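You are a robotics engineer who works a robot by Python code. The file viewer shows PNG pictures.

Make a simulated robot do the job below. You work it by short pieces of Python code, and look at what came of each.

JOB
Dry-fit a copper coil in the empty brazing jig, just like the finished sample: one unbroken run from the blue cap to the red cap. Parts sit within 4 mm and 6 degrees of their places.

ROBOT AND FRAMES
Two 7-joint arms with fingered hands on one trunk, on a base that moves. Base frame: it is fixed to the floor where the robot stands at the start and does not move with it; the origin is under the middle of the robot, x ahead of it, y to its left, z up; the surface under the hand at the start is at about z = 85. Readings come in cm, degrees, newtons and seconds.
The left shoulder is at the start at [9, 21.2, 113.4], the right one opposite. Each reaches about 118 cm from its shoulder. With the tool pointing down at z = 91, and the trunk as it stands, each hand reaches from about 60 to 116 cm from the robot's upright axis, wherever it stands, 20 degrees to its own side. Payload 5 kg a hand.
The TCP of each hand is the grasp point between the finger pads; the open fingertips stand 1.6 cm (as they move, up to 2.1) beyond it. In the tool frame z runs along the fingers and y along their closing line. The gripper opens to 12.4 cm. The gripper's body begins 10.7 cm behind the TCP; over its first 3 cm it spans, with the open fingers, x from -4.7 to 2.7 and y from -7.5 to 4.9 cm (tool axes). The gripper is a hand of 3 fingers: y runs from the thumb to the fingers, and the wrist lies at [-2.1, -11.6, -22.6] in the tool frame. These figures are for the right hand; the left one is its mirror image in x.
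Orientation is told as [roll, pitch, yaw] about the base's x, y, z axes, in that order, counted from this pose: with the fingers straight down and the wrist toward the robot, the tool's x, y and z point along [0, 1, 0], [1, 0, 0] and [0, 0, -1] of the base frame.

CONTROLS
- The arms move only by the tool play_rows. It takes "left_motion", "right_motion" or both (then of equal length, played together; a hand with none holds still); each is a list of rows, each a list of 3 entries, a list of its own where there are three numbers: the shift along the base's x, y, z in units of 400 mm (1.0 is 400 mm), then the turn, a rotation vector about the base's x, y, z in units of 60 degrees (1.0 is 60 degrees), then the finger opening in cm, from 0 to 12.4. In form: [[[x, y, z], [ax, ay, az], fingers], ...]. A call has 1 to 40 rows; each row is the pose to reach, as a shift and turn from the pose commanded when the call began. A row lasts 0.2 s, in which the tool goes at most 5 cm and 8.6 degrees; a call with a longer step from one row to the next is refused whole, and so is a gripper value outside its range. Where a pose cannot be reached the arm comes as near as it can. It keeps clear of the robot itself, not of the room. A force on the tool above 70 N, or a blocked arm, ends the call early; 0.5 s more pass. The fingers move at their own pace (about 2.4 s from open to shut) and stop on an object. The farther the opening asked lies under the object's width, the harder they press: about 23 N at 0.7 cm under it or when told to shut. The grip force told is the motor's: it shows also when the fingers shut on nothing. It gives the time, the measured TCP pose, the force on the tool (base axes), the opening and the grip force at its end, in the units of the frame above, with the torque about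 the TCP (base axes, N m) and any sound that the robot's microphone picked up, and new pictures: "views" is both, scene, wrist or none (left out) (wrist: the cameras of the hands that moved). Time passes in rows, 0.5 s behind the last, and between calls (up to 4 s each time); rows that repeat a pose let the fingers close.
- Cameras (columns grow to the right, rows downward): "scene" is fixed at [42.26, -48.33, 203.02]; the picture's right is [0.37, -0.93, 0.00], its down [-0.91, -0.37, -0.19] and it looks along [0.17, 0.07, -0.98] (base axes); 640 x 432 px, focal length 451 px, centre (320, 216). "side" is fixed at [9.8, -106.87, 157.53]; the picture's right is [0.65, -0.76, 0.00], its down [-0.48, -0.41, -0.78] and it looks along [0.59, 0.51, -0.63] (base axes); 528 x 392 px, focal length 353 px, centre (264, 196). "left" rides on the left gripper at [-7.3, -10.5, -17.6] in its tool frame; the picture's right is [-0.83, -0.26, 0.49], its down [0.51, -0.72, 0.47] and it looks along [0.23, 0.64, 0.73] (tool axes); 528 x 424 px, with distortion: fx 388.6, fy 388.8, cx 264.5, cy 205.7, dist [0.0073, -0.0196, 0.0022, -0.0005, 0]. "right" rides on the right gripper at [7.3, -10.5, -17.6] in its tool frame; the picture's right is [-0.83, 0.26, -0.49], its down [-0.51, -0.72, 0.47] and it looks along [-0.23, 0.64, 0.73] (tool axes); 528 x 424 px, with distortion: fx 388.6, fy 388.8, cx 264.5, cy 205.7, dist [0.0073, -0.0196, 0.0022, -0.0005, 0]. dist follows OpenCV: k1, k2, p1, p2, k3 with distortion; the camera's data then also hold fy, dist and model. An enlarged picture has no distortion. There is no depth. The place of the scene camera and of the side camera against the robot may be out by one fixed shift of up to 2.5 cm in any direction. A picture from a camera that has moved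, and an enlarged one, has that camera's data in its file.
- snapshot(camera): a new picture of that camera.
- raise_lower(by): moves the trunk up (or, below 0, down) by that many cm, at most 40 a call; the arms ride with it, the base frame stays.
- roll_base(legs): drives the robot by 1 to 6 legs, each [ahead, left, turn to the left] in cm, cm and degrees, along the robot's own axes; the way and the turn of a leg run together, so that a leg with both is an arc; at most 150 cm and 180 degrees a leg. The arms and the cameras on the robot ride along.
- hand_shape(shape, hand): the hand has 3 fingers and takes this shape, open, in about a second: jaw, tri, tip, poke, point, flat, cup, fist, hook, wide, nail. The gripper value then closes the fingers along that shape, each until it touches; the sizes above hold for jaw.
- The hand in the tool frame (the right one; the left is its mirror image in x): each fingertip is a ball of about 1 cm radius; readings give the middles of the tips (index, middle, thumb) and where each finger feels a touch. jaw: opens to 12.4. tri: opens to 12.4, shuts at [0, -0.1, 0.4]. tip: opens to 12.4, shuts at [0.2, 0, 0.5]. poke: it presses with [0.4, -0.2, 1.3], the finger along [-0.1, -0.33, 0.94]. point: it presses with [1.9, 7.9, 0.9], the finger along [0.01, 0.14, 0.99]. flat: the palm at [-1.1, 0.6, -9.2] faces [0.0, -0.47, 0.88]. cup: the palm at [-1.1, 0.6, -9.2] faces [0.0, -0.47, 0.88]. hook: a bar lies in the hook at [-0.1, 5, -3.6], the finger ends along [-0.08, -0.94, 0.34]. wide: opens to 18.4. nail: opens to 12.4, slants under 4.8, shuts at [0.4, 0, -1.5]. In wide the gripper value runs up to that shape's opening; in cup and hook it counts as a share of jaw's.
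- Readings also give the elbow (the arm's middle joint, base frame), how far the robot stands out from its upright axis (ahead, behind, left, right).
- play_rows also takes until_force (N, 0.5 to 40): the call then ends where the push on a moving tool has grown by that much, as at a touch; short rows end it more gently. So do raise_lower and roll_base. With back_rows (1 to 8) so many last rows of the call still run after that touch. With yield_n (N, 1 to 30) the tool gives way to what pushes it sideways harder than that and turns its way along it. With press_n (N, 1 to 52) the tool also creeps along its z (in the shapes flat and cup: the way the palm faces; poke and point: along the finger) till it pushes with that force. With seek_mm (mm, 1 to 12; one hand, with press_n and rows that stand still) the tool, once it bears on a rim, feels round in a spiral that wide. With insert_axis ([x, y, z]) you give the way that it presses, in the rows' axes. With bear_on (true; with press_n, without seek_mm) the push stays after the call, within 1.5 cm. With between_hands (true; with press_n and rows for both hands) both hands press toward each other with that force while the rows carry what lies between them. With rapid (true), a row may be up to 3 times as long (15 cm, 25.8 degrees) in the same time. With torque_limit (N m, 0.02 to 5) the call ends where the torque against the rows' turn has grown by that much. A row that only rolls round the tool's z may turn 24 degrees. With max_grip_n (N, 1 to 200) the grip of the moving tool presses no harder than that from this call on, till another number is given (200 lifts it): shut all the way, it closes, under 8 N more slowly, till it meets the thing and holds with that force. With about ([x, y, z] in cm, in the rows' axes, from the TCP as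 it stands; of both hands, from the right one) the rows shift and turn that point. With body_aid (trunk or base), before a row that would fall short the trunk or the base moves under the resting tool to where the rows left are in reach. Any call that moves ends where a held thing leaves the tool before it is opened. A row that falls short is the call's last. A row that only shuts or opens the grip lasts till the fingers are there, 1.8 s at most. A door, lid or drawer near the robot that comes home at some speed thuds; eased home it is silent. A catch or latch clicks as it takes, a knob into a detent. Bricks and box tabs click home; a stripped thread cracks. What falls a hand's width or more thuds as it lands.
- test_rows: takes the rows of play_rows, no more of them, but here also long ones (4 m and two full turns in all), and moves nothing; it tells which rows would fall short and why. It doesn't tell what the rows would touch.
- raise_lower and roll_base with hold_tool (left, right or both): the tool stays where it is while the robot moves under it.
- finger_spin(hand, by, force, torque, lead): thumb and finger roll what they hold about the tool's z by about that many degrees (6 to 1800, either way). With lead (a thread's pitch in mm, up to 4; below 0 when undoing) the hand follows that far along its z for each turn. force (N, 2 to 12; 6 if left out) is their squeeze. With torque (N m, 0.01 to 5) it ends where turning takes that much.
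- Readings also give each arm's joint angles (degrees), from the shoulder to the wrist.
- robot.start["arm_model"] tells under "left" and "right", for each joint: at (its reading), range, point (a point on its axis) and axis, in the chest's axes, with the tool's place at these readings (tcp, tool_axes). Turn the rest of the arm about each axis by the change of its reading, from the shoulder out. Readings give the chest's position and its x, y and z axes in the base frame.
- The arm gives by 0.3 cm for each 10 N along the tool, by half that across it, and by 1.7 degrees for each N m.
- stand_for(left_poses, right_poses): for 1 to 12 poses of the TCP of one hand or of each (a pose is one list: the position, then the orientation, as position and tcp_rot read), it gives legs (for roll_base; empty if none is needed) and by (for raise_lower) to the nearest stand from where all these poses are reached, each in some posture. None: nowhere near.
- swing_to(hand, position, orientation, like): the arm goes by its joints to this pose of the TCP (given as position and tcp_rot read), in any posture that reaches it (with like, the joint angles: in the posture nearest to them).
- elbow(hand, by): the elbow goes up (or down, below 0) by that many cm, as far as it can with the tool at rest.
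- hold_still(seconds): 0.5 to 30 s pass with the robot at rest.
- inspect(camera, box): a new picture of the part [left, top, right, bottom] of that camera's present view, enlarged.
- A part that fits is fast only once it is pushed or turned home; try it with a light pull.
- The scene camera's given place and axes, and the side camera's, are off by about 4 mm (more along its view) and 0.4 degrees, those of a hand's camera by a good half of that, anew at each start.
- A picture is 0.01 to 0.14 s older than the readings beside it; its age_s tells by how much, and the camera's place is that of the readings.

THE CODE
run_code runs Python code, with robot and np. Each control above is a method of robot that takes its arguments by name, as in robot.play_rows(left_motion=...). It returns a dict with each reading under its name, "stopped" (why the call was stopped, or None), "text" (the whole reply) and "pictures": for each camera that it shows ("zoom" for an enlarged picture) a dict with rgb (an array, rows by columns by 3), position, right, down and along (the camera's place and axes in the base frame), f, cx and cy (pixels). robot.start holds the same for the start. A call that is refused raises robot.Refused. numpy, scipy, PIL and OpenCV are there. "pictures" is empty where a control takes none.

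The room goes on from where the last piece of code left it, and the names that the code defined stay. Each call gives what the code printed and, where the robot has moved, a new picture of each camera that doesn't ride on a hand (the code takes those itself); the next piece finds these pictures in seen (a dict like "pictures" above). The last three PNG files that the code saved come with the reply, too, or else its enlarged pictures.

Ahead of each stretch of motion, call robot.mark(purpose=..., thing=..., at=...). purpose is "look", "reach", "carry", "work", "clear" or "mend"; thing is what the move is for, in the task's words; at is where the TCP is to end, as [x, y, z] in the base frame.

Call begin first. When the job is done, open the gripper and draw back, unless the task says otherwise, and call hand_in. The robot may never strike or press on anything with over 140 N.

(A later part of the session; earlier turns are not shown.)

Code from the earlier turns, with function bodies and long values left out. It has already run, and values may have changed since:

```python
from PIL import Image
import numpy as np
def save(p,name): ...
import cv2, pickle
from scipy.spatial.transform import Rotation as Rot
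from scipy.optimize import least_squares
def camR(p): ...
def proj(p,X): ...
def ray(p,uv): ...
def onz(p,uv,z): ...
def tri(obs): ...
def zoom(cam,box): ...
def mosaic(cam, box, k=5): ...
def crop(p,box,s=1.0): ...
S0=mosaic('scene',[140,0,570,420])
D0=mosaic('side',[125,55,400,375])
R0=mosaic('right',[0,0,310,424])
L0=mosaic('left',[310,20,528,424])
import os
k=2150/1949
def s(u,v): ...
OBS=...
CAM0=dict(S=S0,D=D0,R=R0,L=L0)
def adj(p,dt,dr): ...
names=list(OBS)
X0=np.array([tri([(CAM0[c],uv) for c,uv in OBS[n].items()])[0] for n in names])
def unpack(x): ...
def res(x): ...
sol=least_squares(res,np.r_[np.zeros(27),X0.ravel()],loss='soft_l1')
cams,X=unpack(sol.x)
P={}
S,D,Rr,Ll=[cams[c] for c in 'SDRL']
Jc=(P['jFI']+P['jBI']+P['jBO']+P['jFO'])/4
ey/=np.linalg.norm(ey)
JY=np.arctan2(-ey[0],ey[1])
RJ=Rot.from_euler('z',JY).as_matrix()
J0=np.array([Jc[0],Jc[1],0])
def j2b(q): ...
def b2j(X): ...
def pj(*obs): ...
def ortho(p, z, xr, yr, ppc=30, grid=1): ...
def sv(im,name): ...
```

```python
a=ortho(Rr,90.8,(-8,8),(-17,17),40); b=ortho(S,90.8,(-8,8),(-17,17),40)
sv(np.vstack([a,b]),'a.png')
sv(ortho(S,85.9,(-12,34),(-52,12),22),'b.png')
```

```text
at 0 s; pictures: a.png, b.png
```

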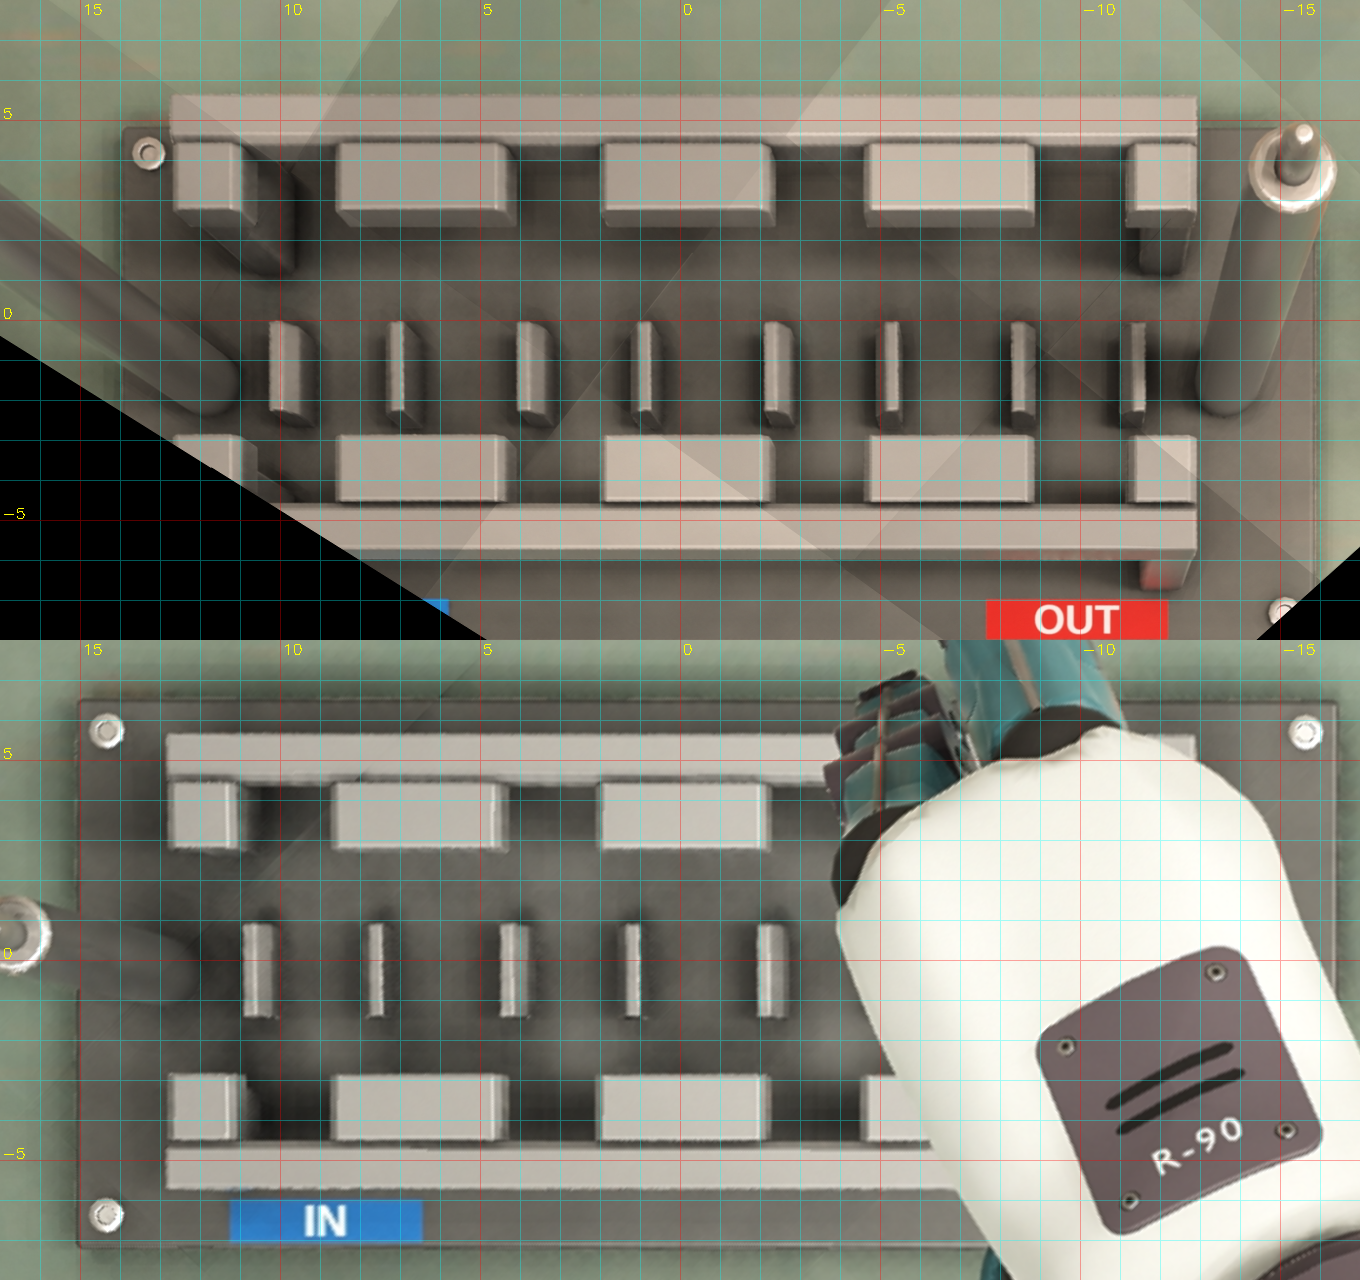

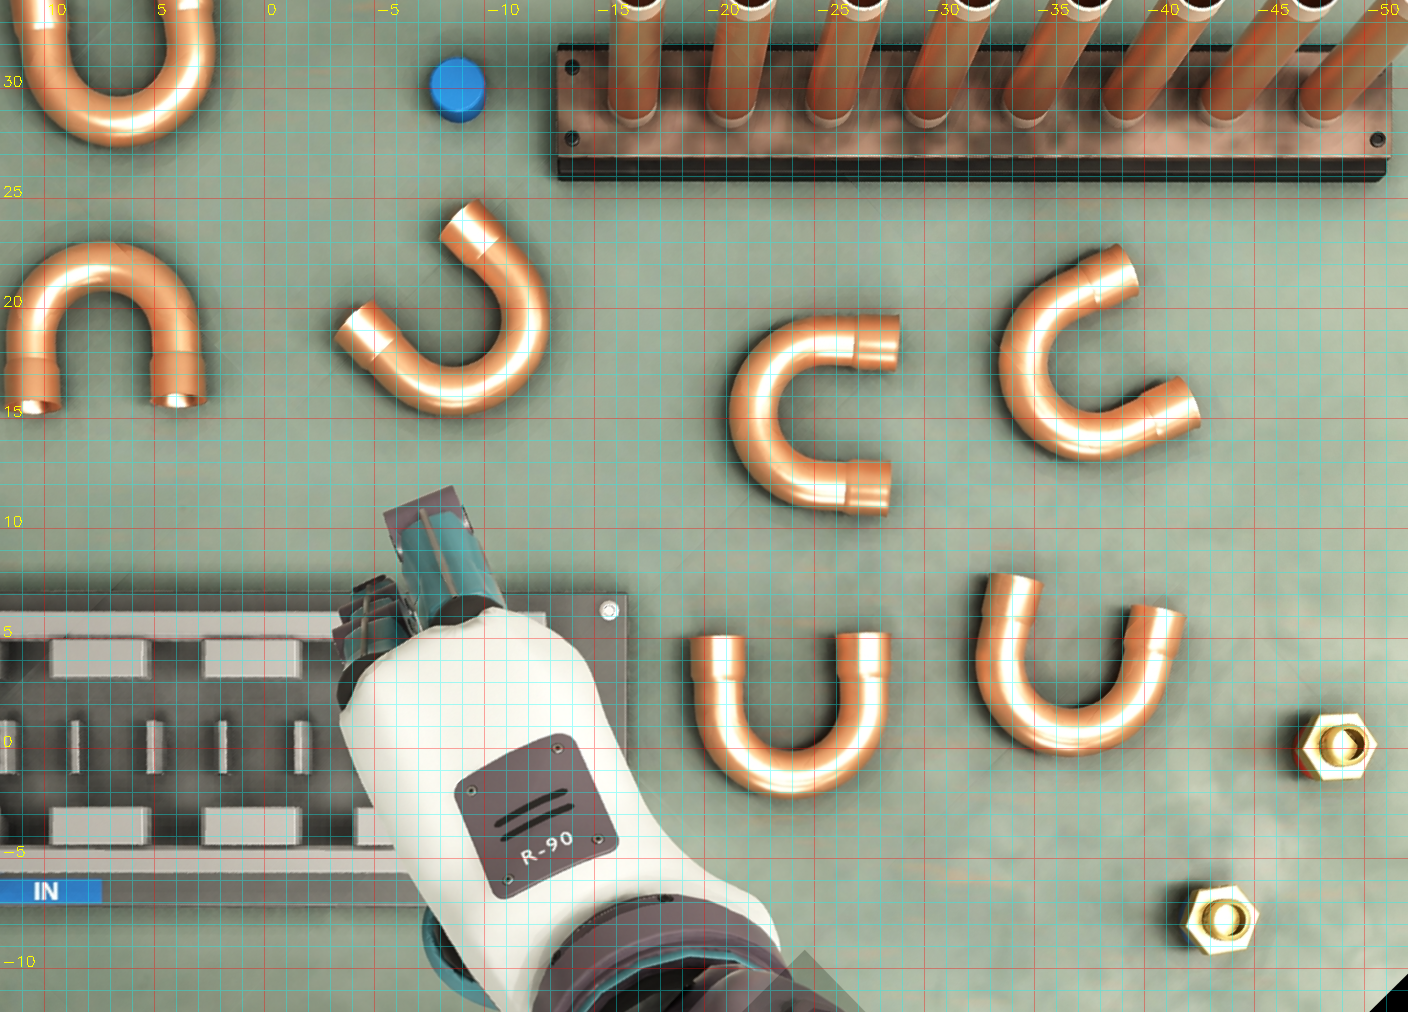

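```python
ZT=84.7
def bend_spheres(n=25):
    # bend frame: origin at arc centre, x=u (toward sockets), y=v, z=w
    th=np.linspace(-np.pi/2,np.pi/2,n); pts=[(-3.3*np.cos(t),3.3*np.sin(t),0,1.1) for t in th]
    return np.array(pts)
def bend_mesh(Ls=2.9,ls=2.0,rs=1.22):
    rings=[]; a=np.linspace(0,2*np.pi,24,endpoint=False)
    def ring(c,e1,r): return np.array(c)+r*(np.cos(a)[:,None]*np.array(e1)+np.sin(a)[:,None]*np.array([0,0,1.]))
    for u,r in [(Ls,rs),(Ls-ls,rs),(Ls-ls-.25,1.1)]: rings.append(ring((u,-3.3,0),(0,-1,0),r))
    for t in np.linspace(-np.pi/2,np.pi/2,19):
        e=np.array([-np.cos(t),np.sin(t),0]); rings.append(ring(3.3*e,e,1.1))
    for u,r in [(Ls-ls-.25,1.1),(Ls-ls,rs),(Ls,rs)]: rings.append(ring((u,3.3,0),(0,1,0),r))
    return np.array(rings)
BM=bend_mesh()
def sil(p,rings,shape=None,ss=1):
    m=np.zeros((p['rgb'].shape[0],p['rgb'].shape[1]),np.uint8)
    uv=proj(p,rings.reshape(-1,3)).reshape(len(rings),-1,2)
    for i in range(len(rings)-1):
        h=cv2.convexHull(np.round(np.vstack([uv[i],uv[i+1]])*16).astype(np.int32))
        cv2.fillConvexPoly(m,h,255,cv2.LINE_8,4)
    return m
def copper(im):
    im=im.astype(np.float32); r,g,b=im[...,0],im[...,1],im[...,2]
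    return (r-g)/(r+g+20)
def outline_pts(p,rings):
    # silhouette points with outward normals (image), keeping index into the 3D vertices
    uv=proj(p,rings.reshape(-1,3)); x0,y0=np.floor(uv.min(0)-6); x1,y1=np.ceil(uv.max(0)+6)
    m=np.zeros((int(y1-y0),int(x1-x0)),np.uint8); q=(uv-[x0,y0]).reshape(len(rings),-1,2)
    for i in range(len(rings)-1):
        cv2.fillConvexPoly(m,cv2.convexHull(np.round(np.vstack([q[i],q[i+1]])*16).astype(np.int32)),255,cv2.LINE_8,4)
    cs,_=cv2.findContours(m,cv2.RETR_LIST,cv2.CHAIN_APPROX_NONE)
    return [c[:,0,:]+[x0,y0] for c in cs]
def draw_out(im,p,rings,col=(0,255,0)):
    for c in outline_pts(p,rings): cv2.polylines(im,[c.astype(np.int32)],True,col,1)
def flat_bend(x,y,ang,z=None):
    R_=RJ@Rot.from_euler('z',ang,degrees=True).as_matrix()@Rot.from_euler('y',-1.6,degrees=True).as_matrix()
    return R_,j2b([x,y,ZT+1.2 if z is None else z])
def place(M,R_,t): return M@R_.T+t
from scipy.optimize import minimize
from scipy.ndimage import gaussian_filter
def fit_flat(x0,ims):
    cs=[]
    for p in ims:
        uv=proj(p,place(BM,*flat_bend(*x0)).reshape(-1,3)); lo=uv.min(0)-20; hi=uv.max(0)+20
        if lo.min()<0 or hi[0]>p['rgb'].shape[1] or hi[1]>p['rgb'].shape[0]: continue
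        q=crop(p,[*lo,*hi],2.0 if p['f']<2000 or True else 1); im=q['rgb'].astype(np.float32)
        m=((copper(q['rgb'])>0.035)|(im.min(2)>225)).astype(np.float32); cs.append((q,gaussian_filter(m,1.5)-.5))
    def f(x): 
        R_=place(BM,*flat_bend(*x)); return -sum((m*(sil(q,R_)>0)).sum()/(m>0).sum() for q,m in cs)
    x0=np.array(x0,float); r=minimize(f,x0,method='Nelder-Mead',options=dict(initial_simplex=np.vstack([x0,x0+np.diag([.3,.3,3])]),xatol=.01,fatol=1e-5))
    return r.x,r.fun/len(cs)
B={1:(31.8,6.6,0),2:(18.6,7.2,180),3:(19.4,-8.6,43),4:(15.2,-25.5,-93),5:(17.4,-37.7,-68),6:(2.2,-24,-1),7:(4,-36.8,-12)}
for i in B:
    xs,_=fit_flat(B[i],[S]); xd,_=fit_flat(B[i],[D]); B[i],q=fit_flat(B[i],[S,D]); print(i,B[i],q,xs,xd)
im=D['rgb'].copy()
for i in B: draw_out(im,D,place(BM,*flat_bend(*B[i])))
sv(im[500:1350,380:1020],'a.png')
im=Rr['rgb'].copy()
for i in B: draw_out(im,Rr,place(BM,*flat_bend(*B[i])))
sv(im[620:1450,580:1300],'b.png')
H0=mosaic('side',[60,0,215,150],4); save(H0,'c.png')
```

```text
1 [31.84  6.58  8.21] -0.4401433674653164 [31.82  6.64  7.4 ] [31.79  6.41  8.21]
2 [ 18.61   7.28 182.28] -0.453341879032394 [ 18.62   7.31 182.23] [ 18.55   7.14 182.27]
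3 [19.55 -8.61 43.28] -0.43901838279632943 [19.55 -8.54 43.83] [19.52 -8.74 44.65]
4 [ 15.23 -25.66 -93.13] -0.44146137675674774 [ 15.24 -25.55 -92.52] [ 15.2  -25.76 -92.96]
5 [ 17.44 -37.92 -64.7 ] -0.4247167742236261 [ 17.47 -37.79 -65.36] [ 17.4  -38.01 -65.06]
6 [  2.11 -24.04   1.73] -0.4186053119973409 [  2.12 -23.94   0.91] [  2.09 -24.14   1.38]
7 [  4.02 -36.81 -12.26] -0.4234989070223477 [  4.03 -36.71 -12.73] [  3.99 -36.91 -11.8 ]
at 0 s; pictures: a.png, b.png, c.png
```

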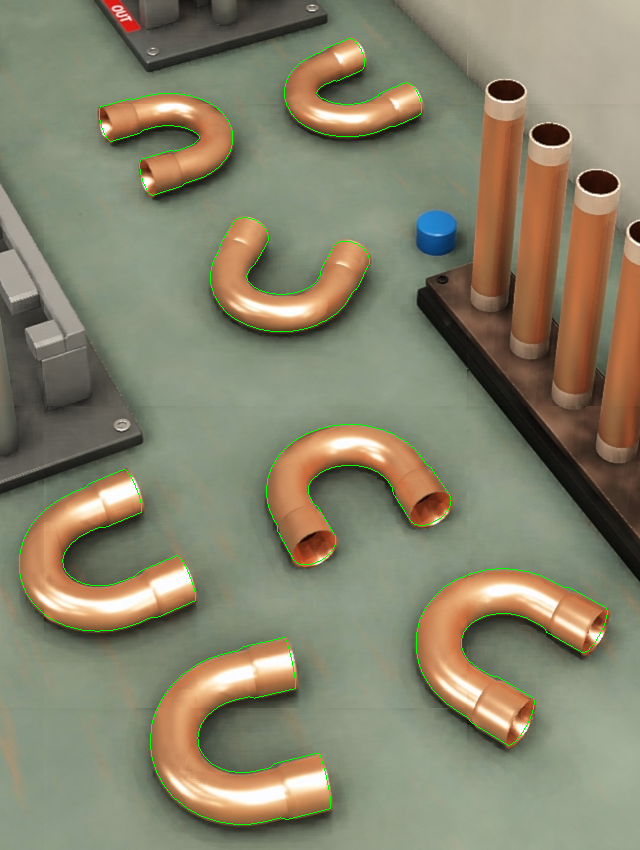

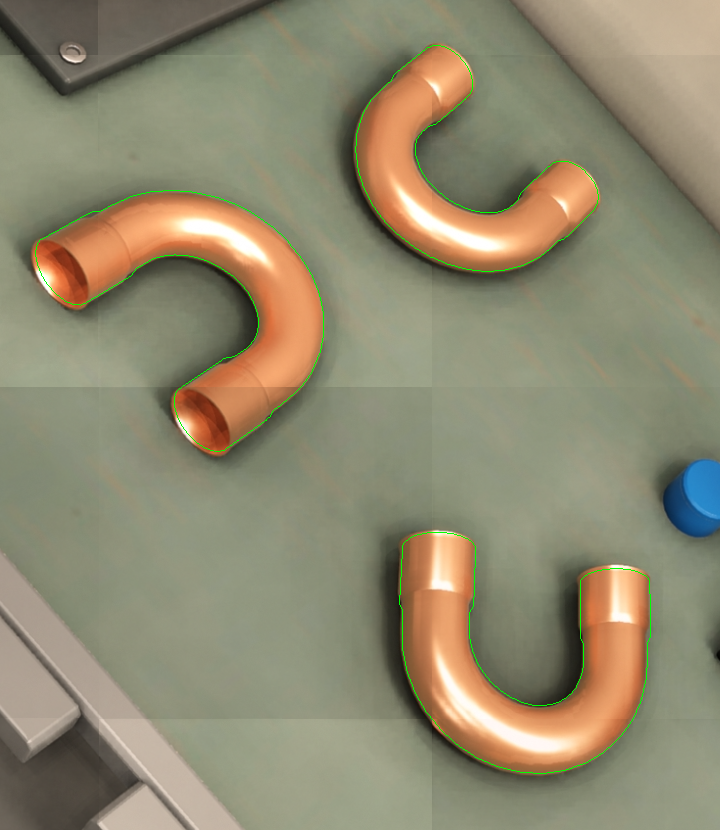

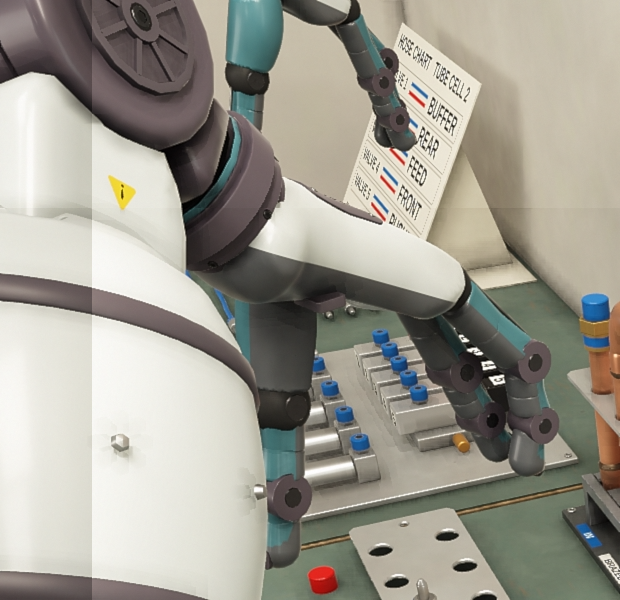

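```python
robot.mark(purpose='reach',thing='first copper return bend',at=[46.4,-48.1,122.4])
r=robot.hand_shape(shape='tip',hand='right'); print(r['text']); ST=r
H1=mosaic('side',[60,0,215,150],4); save(H1,'a.png')
save(robot.snapshot(camera='right')['pictures']['right'],'b.png')
save(mosaic('scene',[200,200,400,400],4),'c.png')
```

```text
time: 0.9
left_position: [74.59, -0.94, 125.04]
left_tcp_rot: [0.1, 0.1, 0.1]
left_ft_force: [0.6, -0.7, 0.3]
left_ft_torque: [0.03, 0.0, 0.0]
left_finger_gap: 12.39
left_grip_force: 0.2
left_shape: jaw
left_fingertips: [[-0.9, 7.08, 0.43], [1.56, 7.08, 0.58], [0.03, -7.24, 0.13]]
left_joint angles: [129.1, 19.8, -52.6, 96.1, 60.1, -115.2, 59.5]
left_elbow: [54.78, 34.62, 119.69]
right_position: [46.44, -48.14, 122.37]
right_tcp_rot: [-0.1, 0.0, 0.0]
right_ft_force: [-0.3, -0.3, 0.1]
right_ft_torque: [-0.03, 0.03, 0.03]
right_finger_gap: 11.9
right_grip_force: 0.0
right_shape: tip
right_fingertips: [[0.08, 6.67, 0.45], [-1.28, -0.34, -5.09], [0.06, -7.21, 0.15]]
right_joint angles: [34.1, 85.5, 52.1, 123.4, 95.5, -104.8, 30.9]
right_elbow: [11.28, -69.06, 112.59]
trunk travel left (down, up): [-32.5, 23.8]
robot x, y, heading: [0.08, 0.01, -0.0]
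stands out: [84.1, 28.9, 43.7, 77.2]
chest position: [7.41, 0.04, 114.49]
chest axes: [[0.8311, 0.0, -0.5561], [0.0, 1.0, 0.0], [0.5561, 0.0, 0.8311]]
at 1 s; pictures: scene, side, a.png, b.png, c.png
```

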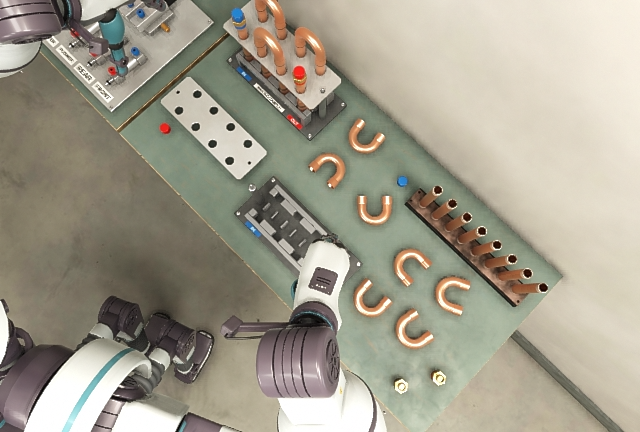

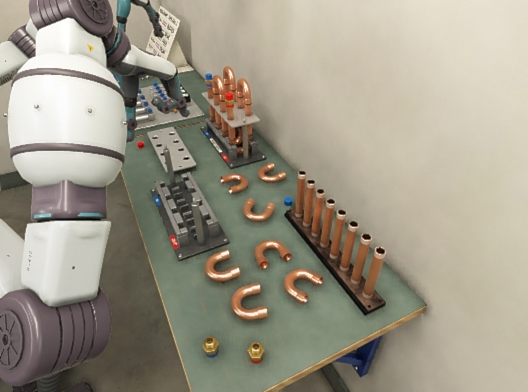

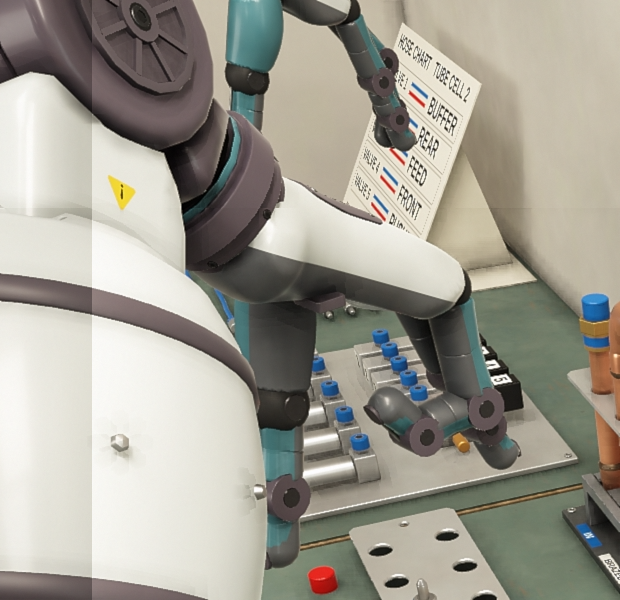

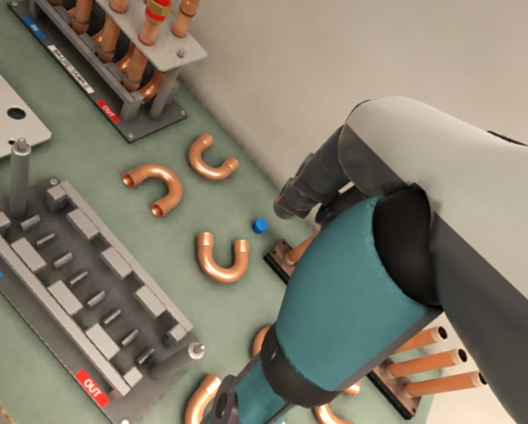

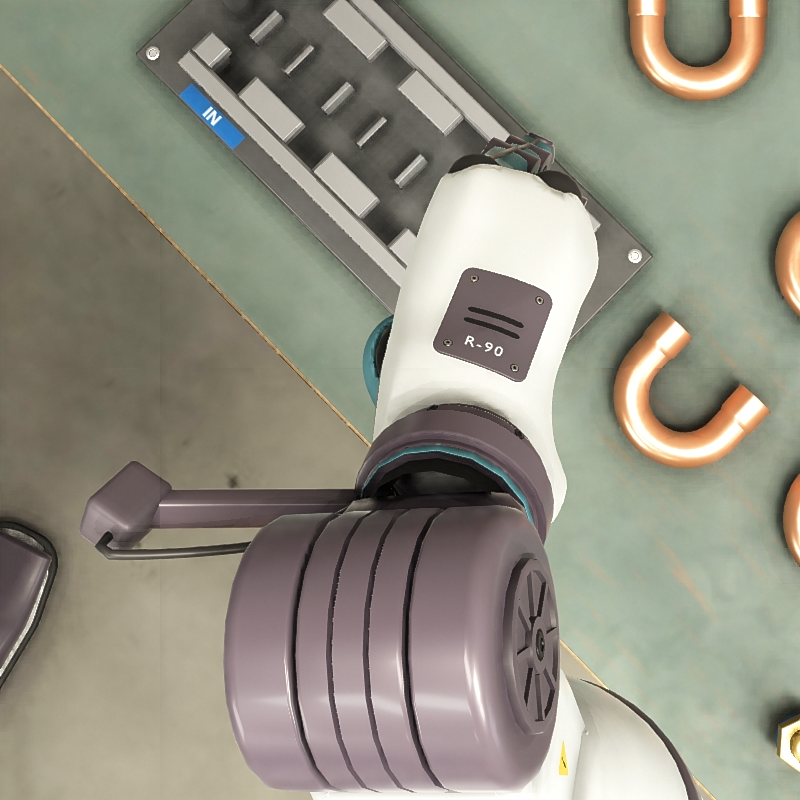

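```python
AM=robot.start['arm_model']
RD=np.array([[0,1,0],[1,0,0],[0,0,-1.]]).T   # columns = tool axes at zero orientation
def rot2R(rpy): return Rot.from_euler('xyz',rpy,degrees=True).as_matrix()@RD
def R2rot(R_): return Rot.from_matrix(R_@RD.T).as_euler('xyz',degrees=True)
def Rax(ax,deg): 
    ax=np.array(ax,float); return Rot.from_rotvec(ax/np.linalg.norm(ax)*np.radians(deg)).as_matrix()
def chest(st): return np.array(st['chest axes'],float).T,np.array(st['chest position'],float)
def fk(hand,q,ch):
    m=AM[hand]; R_=np.eye(3); t=np.zeros(3); pts=[]; axs=[]
    for i in range(7):
        a=np.array(m['axis'][i]); p=np.array(m['point'][i]); pts.append(R_@p+t); axs.append(R_@a)
        Ri=Rax(a,q[i]-m['at'][i]); t=t+R_@(p-Ri@p); R_=R_@Ri
    Rc,pc=ch
    return Rc@(R_@np.array(m['tcp'])+t)+pc, Rc@R_@np.array(m['tool_axes']).T, np.array(pts)@Rc.T+pc, np.array(axs)@Rc.T
def ik(hand,pos,R_,q0,ch,it=60,k0=0.0):
    q=np.array(q0,float); rg=np.array(AM[hand]['range']); mid=rg.mean(1); hw=(rg[:,1]-rg[:,0])/2
    for _ in range(it):
        p,Rq,pts,axs=fk(hand,q,ch); e=np.r_[(pos-p)/30,Rot.from_matrix(R_@Rq.T).as_rotvec()]
        J=np.vstack([np.cross(axs,p-pts).T/30,axs.T]); Ji=J.T@np.linalg.inv(J@J.T+1e-4*np.eye(6))
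        n=(q-mid)/hw; g=-k0*n**5
        dq=Ji@e+(np.eye(7)-Ji@J)@g; dq*=min(1,.3/max(np.abs(dq).max(),1e-9))
        q=np.clip(q+np.degrees(dq),rg[:,0],rg[:,1])
        if k0==0 and np.abs(e).max()<1e-4: break
    p,Rq,pts,axs=fk(hand,q,ch); err=np.linalg.norm(pos-p)+np.degrees(np.linalg.norm(Rot.from_matrix(R_@Rq.T).as_rotvec()))*.2
    return q,err,np.minimum(q-rg[:,0],rg[:,1]-q).min(),pts
CH=chest(ST)
print(fk('right',ST['right_joint angles'],CH)[:3]); print(fk('left',ST['left_joint angles'],CH)[:3])
def toolR(yaw,lean):
    # yaw in the jig frame (0: thumb toward the robot); lean>0: hand body toward the tool's +x side (camera down for the right hand)
    return RJ@Rax([0,0,1],yaw)@Rax([1,0,0],-lean)@RD
def show(n,pj_,R_,hand='right',ch=None):
    ch=ch or CH
    q,err,mg,pts=ik(hand,j2b(pj_),R_,ST[hand+'_joint angles'],ch,150,.3)
    print(f'{n:22s} q',np.round(q),'err %.2f mg %.0f'%(err,mg),'elbow',np.round(b2j(pts[3])),'wrist',np.round(b2j(pts[5])))
print(b2j(j2b([0,0,0])+toolR(0,45)@np.array([0,0,-10])))
show('b4 pick',[15,-28,86],toolR(-3,-45))
show('b5 pick',[18,-40,86],toolR(25,-45))
show('col3 place',[0,-3.3,92],toolR(0,45))
show('col4 place',[0,-9.9,92],toolR(0,45))
show('b2 pick',[16.4,7.2,86],toolR(92,42))
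show('b7 pick thumbL',[6,-37,86],toolR(-102,42))
show('b6 pick thumbL',[4,-24,86],toolR(-88,42))
show('b7 pick thumbR',[6,-37,86],toolR(78,-45))
show('col1 place',[0,9.9,92],toolR(0,-45))
show('col2 place',[0,3.3,92],toolR(0,-45))
show('b1 top pick',[34,6.6,86],toolR(98,42))
show('b3 top pick',[21,-7,86],toolR(133,42))
show('b6 top pick',[4,-24,86],toolR(92,42))
for y in (6.6,-6.6):
  show('top thumbR',[3.3,y,106],toolR(90,-48)); show('top thumbL',[3.3,y,106],toolR(-90,-48))
show('top F thumbR',[-3.3,0,106],toolR(90,-48)); show('top F thumbL',[-3.3,0,106],toolR(-90,-48))
for nme,p_ in dict(t0=[29,-16.7,100],t7=[29,-47.7,100],t7up=[29,-47.7,117],F1=[-3.3,9.9,105],F1up=[-3.3,9.9,117],F4up=[-3.3,-9.9,117],fit=[-7.7,-43,87]).items(): show(nme,p_,toolR(0,0))
show('plate',[5,37,87],toolR(0,0),'left'); show('plate place',[0,0,101],toolR(0,0),'left')
```

```text
(array([ 46.54, -48.08, 122.25]), array([[-0.,  1., -0.],
       [ 1.,  0., -0.],
       [-0., -0., -1.]]), array([[  9.07, -12.76, 113.38],
       [  9.07, -21.13, 113.38],
       [  9.08, -35.44, 112.25],
       [ 11.28, -69.05, 112.46],
       [ 19.68, -65.14, 123.71],
       [ 34.97, -50.22, 144.82],
       [ 38.28, -50.22, 140.42]]))
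(array([ 74.55,  -0.89, 125.05]), array([[-0.,  1., -0.],
       [ 1.,  0., -0.],
       [-0., -0., -1.]]), array([[  9.07,  12.83, 113.38],
       [  9.07,  21.21, 113.38],
       [ 22.51,  26.08, 114.63],
       [ 54.65,  34.73, 119.81],
       [ 59.64,  24.65, 129.08],
       [ 62.98,   1.25, 147.61],
       [ 66.28,   1.25, 143.22]]))
[-0.    7.07  7.07]
b4 pick                q [ 12.  55.  46.  93.  93. -65.  16.] err 0.00 mg 50 elbow [-40. -41.  89.] wrist [  3. -45. 100.]
b5 pick                q [ 51.  70.  11.  43. 111. -95. -29.] err 0.00 mg 20 elbow [-24. -40.  99.] wrist [ 15. -61. 100.]
col3 place             q [ -6. 133.  23. 138.  60. -96.  88.] err 0.00 mg 6 elbow [-14. -23. 137.] wrist [-12.  11. 109.]
col4 place             q [  5. 127.  10. 140.  54. -92.  83.] err 0.00 mg 4 elbow [-18. -29. 137.] wrist [-12.   5. 109.]
b2 pick                q [ -7. 108.  20. 118.  55. -14. -15.] err 0.00 mg 26 elbow [-19. -38. 123.] wrist [  3.  -5. 104.]
b7 pick thumbL         q [-10. 126.  -7.  77. 114. -97.  99.] err 0.00 mg 18 elbow [-14. -28. 131.] wrist [ 22. -28. 104.]
b6 pick thumbL         q [ -9. 131.   1.  95. 109. -96. 109.] err 0.00 mg 16 elbow [-13. -25. 134.] wrist [ 17. -12. 104.]
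b7 pick thumbR         q [  88.   80.  -63.   47.  134. -115.  -66.] err 1.20 mg 0 elbow [-21. -40. 108.] wrist [ 21. -52. 100.]
col1 place             q [ 14.  65.  21. 140.  56. -54.  80.] err 0.00 mg 4 elbow [-35. -43.  94.] wrist [-12.  -8. 106.]
col2 place             q [  2.  59.  37. 137.  66. -54.  66.] err 0.00 mg 7 elbow [-41. -44.  93.] wrist [-12. -14. 106.]
b1 top pick            q [-44. 114.  62.  86. 128. -24. -95.] err 0.00 mg 22 elbow [-12. -32. 116.] wrist [ 22.  -7. 104.]
b3 top pick            q [  54.   62.   -2.   85.  111.  -86. -123.] err 0.00 mg 29 elbow [-22. -36.  94.] wrist [ 19. -25. 104.]
b6 top pick            q [ -4.  48.  57. 118.  96. -69. -93.] err 0.00 mg 26 elbow [-50. -42.  89.] wrist [ -9. -36. 104.]
top thumbR             q [-36. 113.  71.  89. 155. -91. -30.] err 0.00 mg 9 elbow [-13. -33. 120.] wrist [ 21.  -5. 120.]
top thumbL             q [ -13.  129.   52.  139.   72. -115.  172.] err 9.47 mg 0 elbow [-12. -24. 134.] wrist [-16.  18. 120.]
top thumbR             q [ -26.  105.   59.   85.  155. -101.  -37.] err 0.00 mg 9 elbow [-18. -38. 120.] wrist [ 21. -18. 120.]
top thumbL             q [  -2.  106.   42.  144.   55. -115.  172.] err 4.66 mg 0 elbow [-21. -39. 125.] wrist [-15.   5. 120.]
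top F thumbR           q [-23. 102.  59.  99. 155. -92. -29.] err 0.00 mg 9 elbow [-20. -39. 119.] wrist [ 15. -12. 120.]
top F thumbL           q [   2.  123.   40.  144.   75. -115.  172.] err 7.75 mg 0 elbow [-18. -31. 136.] wrist [-17.  11. 122.]
t0                     q [  2. 106.  29.  91.  81. -56.  39.] err 0.00 mg 41 elbow [-22. -39. 124.] wrist [ 17. -19. 123.]
t7                     q [ 11.  94.  29.  61.  93. -60.  -5.] err 0.00 mg 53 elbow [-26. -43. 117.] wrist [ 17. -50. 123.]
t7up                   q [  5. 104.  46.  50.  95. -73.  -9.] err 0.00 mg 42 elbow [-23. -40. 124.] wrist [ 17. -50. 140.]
F1                     q [ 16. 119.  33. 140.  79. -75.  92.] err 0.00 mg 4 elbow [-23. -35. 136.] wrist [-15.   8. 128.]
F1up                   q [ 25. 122.  37. 132.  94. -79.  82.] err 0.00 mg 12 elbow [-27. -35. 140.] wrist [-15.   8. 140.]
F4up                   q [   5.   87.   73.  132.   84. -106.   55.] err 0.00 mg 9 elbow [-29. -45. 114.] wrist [-15. -12. 140.]
fit                    q [-21.  42.  78. 119.  71. -76.   2.] err 0.00 mg 25 elbow [-60. -43.  93.] wrist [-19. -45. 110.]
plate                  q [111.  30. -80. 109.  50. -76.  57.] err 0.00 mg 35 elbow [-34.  73. 105.] wrist [ -7.  39. 110.]
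plate place            q [135.  -8. -87.  99.  65. -87.  86.] err 0.00 mg 15 elbow [-19.  46. 123.] wrist [-12.   2. 124.]
at 1 s; pictures: none, as the robot has not moved
```

```python
POS={'b4':([15,-28,86],toolR(-3,-45)),'b5':([18,-40,86],toolR(25,-45)),'c3':([0,-3.3,92],toolR(0,45)),'c3up':([0,-3.3,108],toolR(0,45)),
'b2':([16.4,7.2,86],toolR(92,42)),'b6':([4,-24,86],toolR(-88,42)),'c1':([0,9.9,92],toolR(0,-45)),'c1up':([0,9.9,108],toolR(0,-45)),
'b1':([34,6.6,86],toolR(98,42)),'b3':([21,-7,86],toolR(133,42)),'b7':([6,-37,86],toolR(78,42)),'T12':([3.3,6.6,106],toolR(90,-48)),'T34':([3.3,-6.6,110],toolR(90,-48)),
't7':([29,-47.7,100],toolR(0,0)),'t7up':([29,-47.7,117],toolR(0,0)),'F1':([-3.3,9.9,105],toolR(0,0)),'F4up':([-3.3,-9.9,117],toolR(0,0)),'fit':([-7.7,-43,87],toolR(0,0))}
def chest_at(dx,dy,h,dz=0):
    Rz=Rax([0,0,1],h); return Rz@CH[0], Rz@CH[1]+[dx,dy,dz]
for cand in [(-8,0,0),(-10,-8,0),(-8,-8,-10),(-5,-15,0),(-12,-5,-23),(-5,-15,10),(-8,-8,0,12),(0,-20,20)]:
    ch=chest_at(*cand); out=[]
    for n,(p_,R_) in POS.items():
        q,err,mg,pts=ik('right',j2b(p_),R_,ST['right_joint angles'],ch,70,.3); out.append(f"{n}:{mg:.0f}{'!' if err>.3 else ''}")
    q,e1,m1,_=ik('left',j2b([5,37,87]),toolR(0,0),ST['left_joint angles'],ch,70,.3); q,e2,m2,_=ik('left',j2b([0,0,103]),toolR(0,0),ST['left_joint angles'],ch,70,.3)
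    print(cand,' '.join(out),'L',round(m1),round(m2))
```

```text
(-8, 0, 0) b4:51 b5:18 c3:13 c3up:12 b2:28 b6:13 c1:14 c1up:15 b1:13 b3:28 b7:41 T12:10 T34:8 t7:41 t7up:29 F1:14 F4up:20 fit:29 L 42 16
(-10, -8, 0) b4:49 b5:28 c3:6 c3up:6 b2:24 b6:10 c1:12 c1up:13 b1:15 b3:33 b7:31 T12:11 T34:9 t7:43 t7up:36 F1:17 F4up:18 fit:19 L 44 25
(-8, -8, -10) b4:49 b5:29 c3:0! c3up:0! b2:14 b6:3 c1:14 c1up:15 b1:7 b3:9 b7:31 T12:7 T34:9 t7:32 t7up:26 F1:8 F4up:19 fit:18 L 37 28
(-5, -15, 0) b4:34 b5:34 c3:0 c3up:0 b2:23 b6:11 c1:4 c1up:4 b1:9 b3:39 b7:18 T12:11 T34:8 t7:53 t7up:43 F1:11 F4up:10 fit:7 L 37 29
(-12, -5, -23) b4:11 b5:0! c3:0! c3up:0! b2:0! b6:0! c1:10 c1up:10 b1:0! b3:0! b7:32 T12:0! T34:0! t7:4 t7up:0! F1:0! F4up:14 fit:28 L 37 26
(-5, -15, 10) b4:34 b5:32 c3:7 c3up:6 b2:21 b6:17 c1:0! c1up:0 b1:33 b3:38 b7:18 T12:10 T34:10 t7:37 t7up:23 F1:6 F4up:7 fit:7 L 43 22
(-8, -8, 0, 12) b4:53 b5:29 c3:5 c3up:6 b2:22 b6:12 c1:15 c1up:9 b1:11 b3:35 b7:35 T12:10 T34:9 t7:53 t7up:44 F1:11 F4up:8 fit:21 L 47 25
(0, -20, 20) b4:24 b5:31 c3:0 c3up:2 b2:9 b6:0! c1:0! c1up:0! b1:36 b3:33 b7:11 T12:14 T34:17 t7:30 t7up:12 F1:0! F4up:0! fit:2 L 41 18
at 1 s; pictures: none, as the robot has not moved
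```

```python
from scipy.spatial.transform import Slerp
from scipy.interpolate import CubicSpline
def hand_sph(g,shape='tip',hand='right'):
    h=g/2+1
    s_=[(0.1,h,.5,1),(0,-h,.4,1),(0.3,h+.1,-2.2,1.45),(0,-h-.1,-3.0,1.45),(.6,g/4+3.3,-5,1.5),(.8,g/8+3.6,-7.5,1.3),(.9,3.6,-10,1.6),
        (0,-(g/4+3.8),-7,1.6),(0,-6,-10,2),(0,-6,-12.5,2.3),(-1,1.5,-11.5,3.3),(-1.5,-2.5,-13.5,3.6),(-2.1,-7,-16.5,4.8),(-2.1,-11.6,-22.6,7.8),(7.6,-11.3,-18.6,2.3),(4.3,-9.5,-17.5,1.2)]
    if shape=='tip': s_+=[(-1.3,-.3,-5.1,1),(-1.6,2.3,-3.3,1.45),(-1.9,5.2,-4.2,1.5),(-2.2,4.3,-8,1.3)]
    else:
        s_[0]=(.85,h,.5,1); s_[2]=(.9,h+.2,-2.2,1.45)
        s_+=[(-1.6,h,.5,1),(-1.7,h+.5,-2.2,1.45),(-1.9,g/4+4.3,-5.2,1.5),(-2.2,4.3,-9,1.4)]
    s_=np.array(s_,float)
    if hand=='left': s_[:,0]*=-1
    return s_
def pose(st,hand): return np.array(st[hand+'_position'],float),rot2R(st[hand+'_tcp_rot'])
def draw_hand(p,st,hand):
    im=p['rgb'].copy(); t,R_=pose(st,hand); s_=hand_sph(st[hand+'_finger_gap'],st[hand+'_shape'],hand)
    for c in s_:
        Xw=R_@c[:3]+t; uv=proj(p,Xw)[0]; d=(Xw-p['position'])@p['along']; cv2.circle(im,(int(uv[0]),int(uv[1])),int(p['f']*c[3]/d),(0,255,0),1)
    for c in st[hand+'_fingertips']:
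        Xw=R_@np.array(c)+t; uv=proj(p,Xw)[0]; d=(Xw-p['position'])@p['along']; cv2.circle(im,(int(uv[0]),int(uv[1])),int(p['f']/d),(255,0,0),1)
    return im
CX=sol.x.copy()
def fixcam(p,c):
    i='SDRL'.index(c); v=CX[3+6*i:9+6*i]; return adj(p,v[:3]+CX[:3],np.radians(v[3:]))
sv(draw_hand(fixcam(H1,'D'),ST,'right'),'a.png')
sv(draw_hand(fixcam(mosaic('scene',[200,200,400,400],3),'S'),ST,'right'),'b.png')
print(b2j(onz(S,s(1370,766),ZT)),b2j(onz(S,s(1916,1250),ZT)),b2j(onz(S,s(400,1110),ZT)),b2j(onz(S,s(1500,1720),ZT)))
print('plate corners',[b2j(onz(S,s(*u),87.08)) for u in [(213,349),(227,349),(95,454),(95,466),(441,811),(454,811),(573,698),(573,686)]])
```

```text
[ 40.42 -14.    84.7 ] [ 41.09 -54.9   84.7 ] [-13.86  11.69  84.7 ] [  5.45 -54.95  84.7 ]
plate corners [array([ 9.76, 52.67, 87.08]), array([10.35, 52.07, 87.08]), array([ 0.29, 52.64, 87.08]), array([-0.21, 52.07, 87.08]), array([-0.25, 22.1 , 87.08]), array([ 0.28, 21.57, 87.08]), array([ 9.82, 21.6 , 87.08]), array([10.32, 22.13, 87.08])]
at 1 s; pictures: a.png, b.png
```

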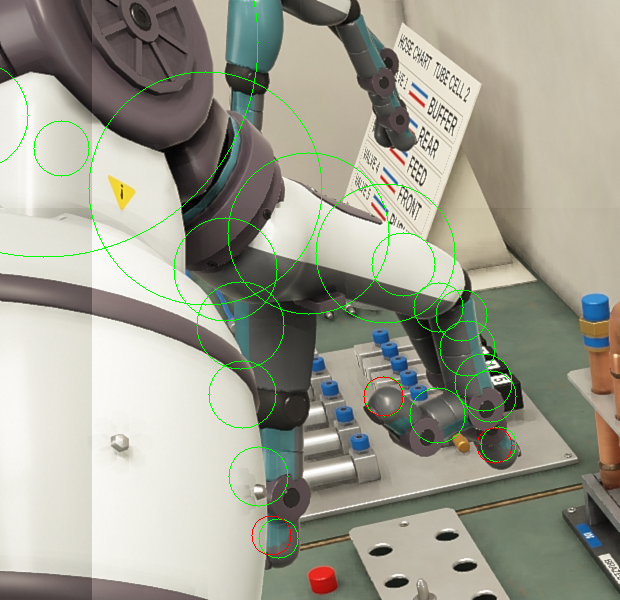

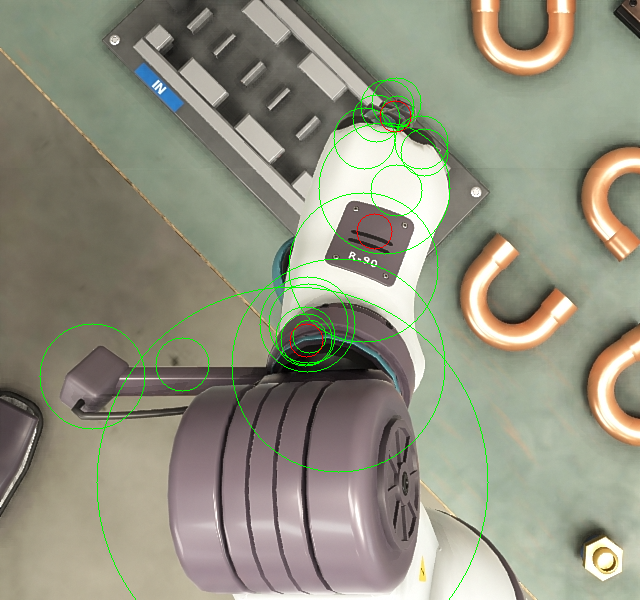

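```python
COLS=[9.9,3.3,-3.3,-9.9]
BOX={'table':((-14,-55,70),(40.5,120,ZT)),'wall':((40.5,-200,0),(60,200,250)),'jigbase':((-7.1,-16.5,ZT),(7.1,16.5,85.55)),
 'railF':((-5.7,-12.9,85.5),(-2.8,12.9,90.85)),'railB':((2.8,-12.9,85.5),(5.7,12.9,90.85)),
 'samplebase':((21,16.6,ZT),(35.3,49.7,85.6)),'sample':((22.8,17.6,85),(33.4,48.7,100.7)),'sampletop':((23.2,21.5,100),(32.7,44.7,112)),
 'rack':((26.6,-51.2,ZT),(31.6,-13.2,86.6)),'plate0':((-.25,21.6,ZT),(10.35,52.7,87.1))}
CAP={'postI':((0,14.05,85),(0,14.05,100.6),1.0),'postO':((0,-14.05,85),(0,-14.05,100.6),1.0),
 'capB':((30.07,-8.82,84),(30.07,-8.82,85.1),1.3),'capR':((-4.22,46.6,84),(-4.22,46.6,85.1),1.3),
 'fitB':((-7.69,-43.17,85),(-7.69,-43.17,86.9),1.7),'fitR':((.07,-48.37,85),(.07,-48.37,86.9),1.7)}
for i in range(8): q=b2j(P['t%d'%i]); CAP['t%d'%i]=((q[0],q[1],86),(q[0],q[1],100.8),1.15)
BS=np.vstack([bend_spheres(11),[(u,v,0,1.22) for u in (1.0,1.9) for v in (-3.3,3.3)]])
SPH={}
def bend_obst(R_,t): return np.c_[b2j(BS[:,:3]@R_.T+t),BS[:,3]]
for i in B: SPH['b%d'%i]=bend_obst(*flat_bend(*B[i]))
def clear(sph_j,skip=()):
    c,r_=sph_j[:,:3],sph_j[:,3]; out={}
    for n,(lo,hi) in BOX.items():
        if n in skip: continue
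        d=np.maximum(np.array(lo)-c,c-np.array(hi)); out[n]=np.linalg.norm(np.maximum(d,0),axis=1)+np.minimum(d.max(1),0)-r_
    for n,(a,b,rr) in CAP.items():
        if n in skip: continue
        a=np.array(a,float); b=np.array(b,float); u=np.clip((c-a)@(b-a)/((b-a)@(b-a)),0,1); out[n]=np.linalg.norm(c-a-u[:,None]*(b-a),axis=1)-rr-r_
    for n,s_ in SPH.items():
        if n in skip: continue
        out[n]=(np.linalg.norm(c[:,None]-s_[None,:,:3],axis=2)-s_[None,:,3]).min(1)-r_
    return out
def path(p0,R0_,g0,wps,v=4.2,w=7.5,ease=True):
    # smooth path through waypoints (pos,R,gap) with rounded corners; gives rows of (pos,R,gap)
    Ps=[np.array(p0,float)]+[np.array(a[0],float) for a in wps]; Rs=[R0_]+[a[1] for a in wps]; Gs=[g0]+[a[2] for a in wps]
    L=[max(np.linalg.norm(Ps[i+1]-Ps[i])/v,np.degrees(Rot.from_matrix(Rs[i+1]@Rs[i].T).magnitude())/w,1e-3) for i in range(len(wps))]
    T=np.r_[0,np.cumsum(L)]; sl=Slerp(T,Rot.from_matrix(np.array(Rs))); Ps=np.array(Ps)
    def at(t): return np.array([np.interp(t,T,Ps[:,k]) for k in range(3)]),sl(np.clip(t,0,T[-1]))
    ra=1.5 if ease else 0; n=max(1,int(np.ceil(T[-1]+ra))); ra=min(ra,n/2)
    def sfun(x):
        if ra==0: return x/n
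        vm=1/(n-ra); return vm*x*x/(2*ra) if x<ra else (1-vm*(n-x)**2/(2*ra) if x>n-ra else vm*(x-ra/2))
    out=[]
    for k in range(1,n+1):
        t=sfun(k)*T[-1]; h=min(1.0,t,T[-1]-t); ss=[at(t+d*h) for d in (-1,-.5,0,.5,1)]
        out.append((np.mean([a for a,_ in ss],0),Rot.concatenate([b for _,b in ss]).mean().as_matrix(),float(np.interp(t,T,Gs))))
    return out
def torows(p0,R0_,pl): return [[((p-p0)/40).tolist(),(np.degrees(Rot.from_matrix(R_@R0_.T).as_rotvec())/60).tolist(),float(np.clip(g,0,18.4))] for p,R_,g in pl]
CMD={h:[*pose(ST,h),12.4] for h in ('left','right')}
HELD={'left':None,'right':None}   # spheres of the held part in the tool frame
def check(hand,pl,skip=(),thr=1.5,arm=True):
    worst={}; q=ST[hand+'_joint angles']; mg=99; shape=ST[hand+'_shape']
    other='left' if hand=='right' else 'right'; to,Ro=pose(ST,other); so=hand_sph(ST[other+'_finger_gap'],ST[other+'_shape'],other)
    SPH['otherhand']=np.c_[b2j(so[:,:3]@Ro.T+to),so[:,3]]
    for k,(p,R_,g) in enumerate(pl):
        s_=hand_sph(g if HELD[hand] is None else ST[hand+'_finger_gap'],shape,hand); nh=len(s_)
        if HELD[hand] is not None: s_=np.vstack([s_,HELD[hand]])
        W=np.c_[b2j(s_[:,:3]@R_.T+p),s_[:,3]]; nb=len(W)
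        if arm:
            q,err,m,pts=ik(hand,p,R_,q,chest(ST),8,.02); mg=min(mg,m if err<.5 else -err)
            W=np.vstack([W,[[*b2j(pts[3]+(pts[5]-pts[3])*u),7] for u in np.linspace(0,.85,7)]])
        for n,d in clear(W,skip).items():
            i=int(d.argmin())
            if d[i]<thr and d[i]<worst.get(n,(99,))[0]: worst[n]=(round(float(d[i]),1),'row%d'%k,('hand%d'%i if i<nh else 'held' if i<nb else 'arm%d'%(i-nb)))
    del SPH['otherhand']
    print(' rows',len(pl),'near:',worst,'joint margin %.0f'%mg,'q',np.round(q)); return worst
def brief(r,hand):
    t,R_=pose(r,hand)
    print(f" t={r['time']} stop={r['stopped']} posJ={b2j(t)} F_J={np.array(r[hand+'_ft_force'])@RJ} T_J={np.array(r[hand+'_ft_torque'])@RJ} gap={r[hand+'_finger_gap']} grip={r[hand+'_grip_force']} q={np.round(r[hand+'_joint angles'])} elbowJ={np.round(b2j(r[hand+'_elbow']))}")
    known=('time','left_','right_','trunk','robot x','stands','chest')
    ex=[l for l in r['text'].split('\n') if (not l.startswith(known) or 'touch' in l) and l.strip()]
    if ex: print('  ',ex)
def plan(hand,wps,**kw): return path(*CMD[hand],wps,**kw)
def test(hand,pl):
    r=robot.test_rows(**{hand+'_motion':torows(*CMD[hand][:2],pl)}); print('  test:',r['text'][:600]); return r
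def play(hand,pl,**kw):
    global ST
    p0,R0_,_=CMD[hand]
    r=robot.play_rows(**{hand+'_motion':torows(p0,R0_,pl)},**kw); ST=r
    t,R_=pose(r,hand); p,Rl,g=pl[-1]
    e=t-p; er=np.degrees(Rot.from_matrix(R_@Rl.T).as_rotvec())
    if r['stopped'] or any(k in kw for k in ('press_n','yield_n')) or np.linalg.norm(e)>1.0: CMD[hand]=[t,R_,g]
    else: CMD[hand]=[p,Rl,g]
    brief(r,hand); print('   errJ',e@RJ,'rot',er@RJ); return r
robot.mark(purpose='reach',thing='first copper return bend (take a stand with room for the arm)',at=[37.4,-49.1,122.4])
r=robot.roll_base(legs=[[-9,-1,0]]); ST=r; print(r['text'])
CMD={h:[*pose(ST,h),12.4] for h in ('left','right')}
```

```text
time: 5.2
left_position: [67.0, -1.91, 125.06]
left_tcp_rot: [0.1, 0.1, 0.1]
left_ft_force: [0.2, 0.6, 0.1]
left_ft_torque: [-0.02, -0.03, 0.03]
left_finger_gap: 12.39
left_grip_force: 0.1
left_shape: jaw
left_fingertips: [[-0.9, 7.08, 0.43], [1.56, 7.08, 0.58], [0.03, -7.24, 0.13]]
left_joint angles: [129.1, 19.8, -52.6, 96.1, 60.1, -115.2, 59.5]
left_elbow: [47.17, 33.84, 119.95]
right_position: [39.12, -48.94, 122.32]
right_tcp_rot: [-0.1, 0.0, 0.0]
right_ft_force: [-0.1, -0.4, 0.3]
right_ft_torque: [0.03, 0.0, -0.03]
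right_finger_gap: 11.89
right_grip_force: 0.1
right_shape: tip
right_fingertips: [[0.08, 6.67, 0.45], [-1.28, -0.46, -5.74], [0.06, -7.21, 0.15]]
right_joint angles: [34.1, 85.5, 52.1, 123.4, 95.5, -104.8, 30.9]
right_elbow: [3.85, -70.0, 112.38]
trunk travel left (down, up): [-32.5, 23.8]
robot x, y, heading: [-7.6, -0.81, -0.3]
stands out: [84.1, 28.9, 43.7, 77.2]
chest position: [-0.13, -0.93, 114.45]
chest axes: [[0.8311, 0.0, -0.5561], [0.0, 1.0, 0.0], [0.5561, 0.0, 0.8311]]
stops so far: 1
stopped in leg 1: the robot was blocked (the scanner: something stands in the base's way); the commanded pose is now the measured one
at 5 s; pictures: scene, side
```

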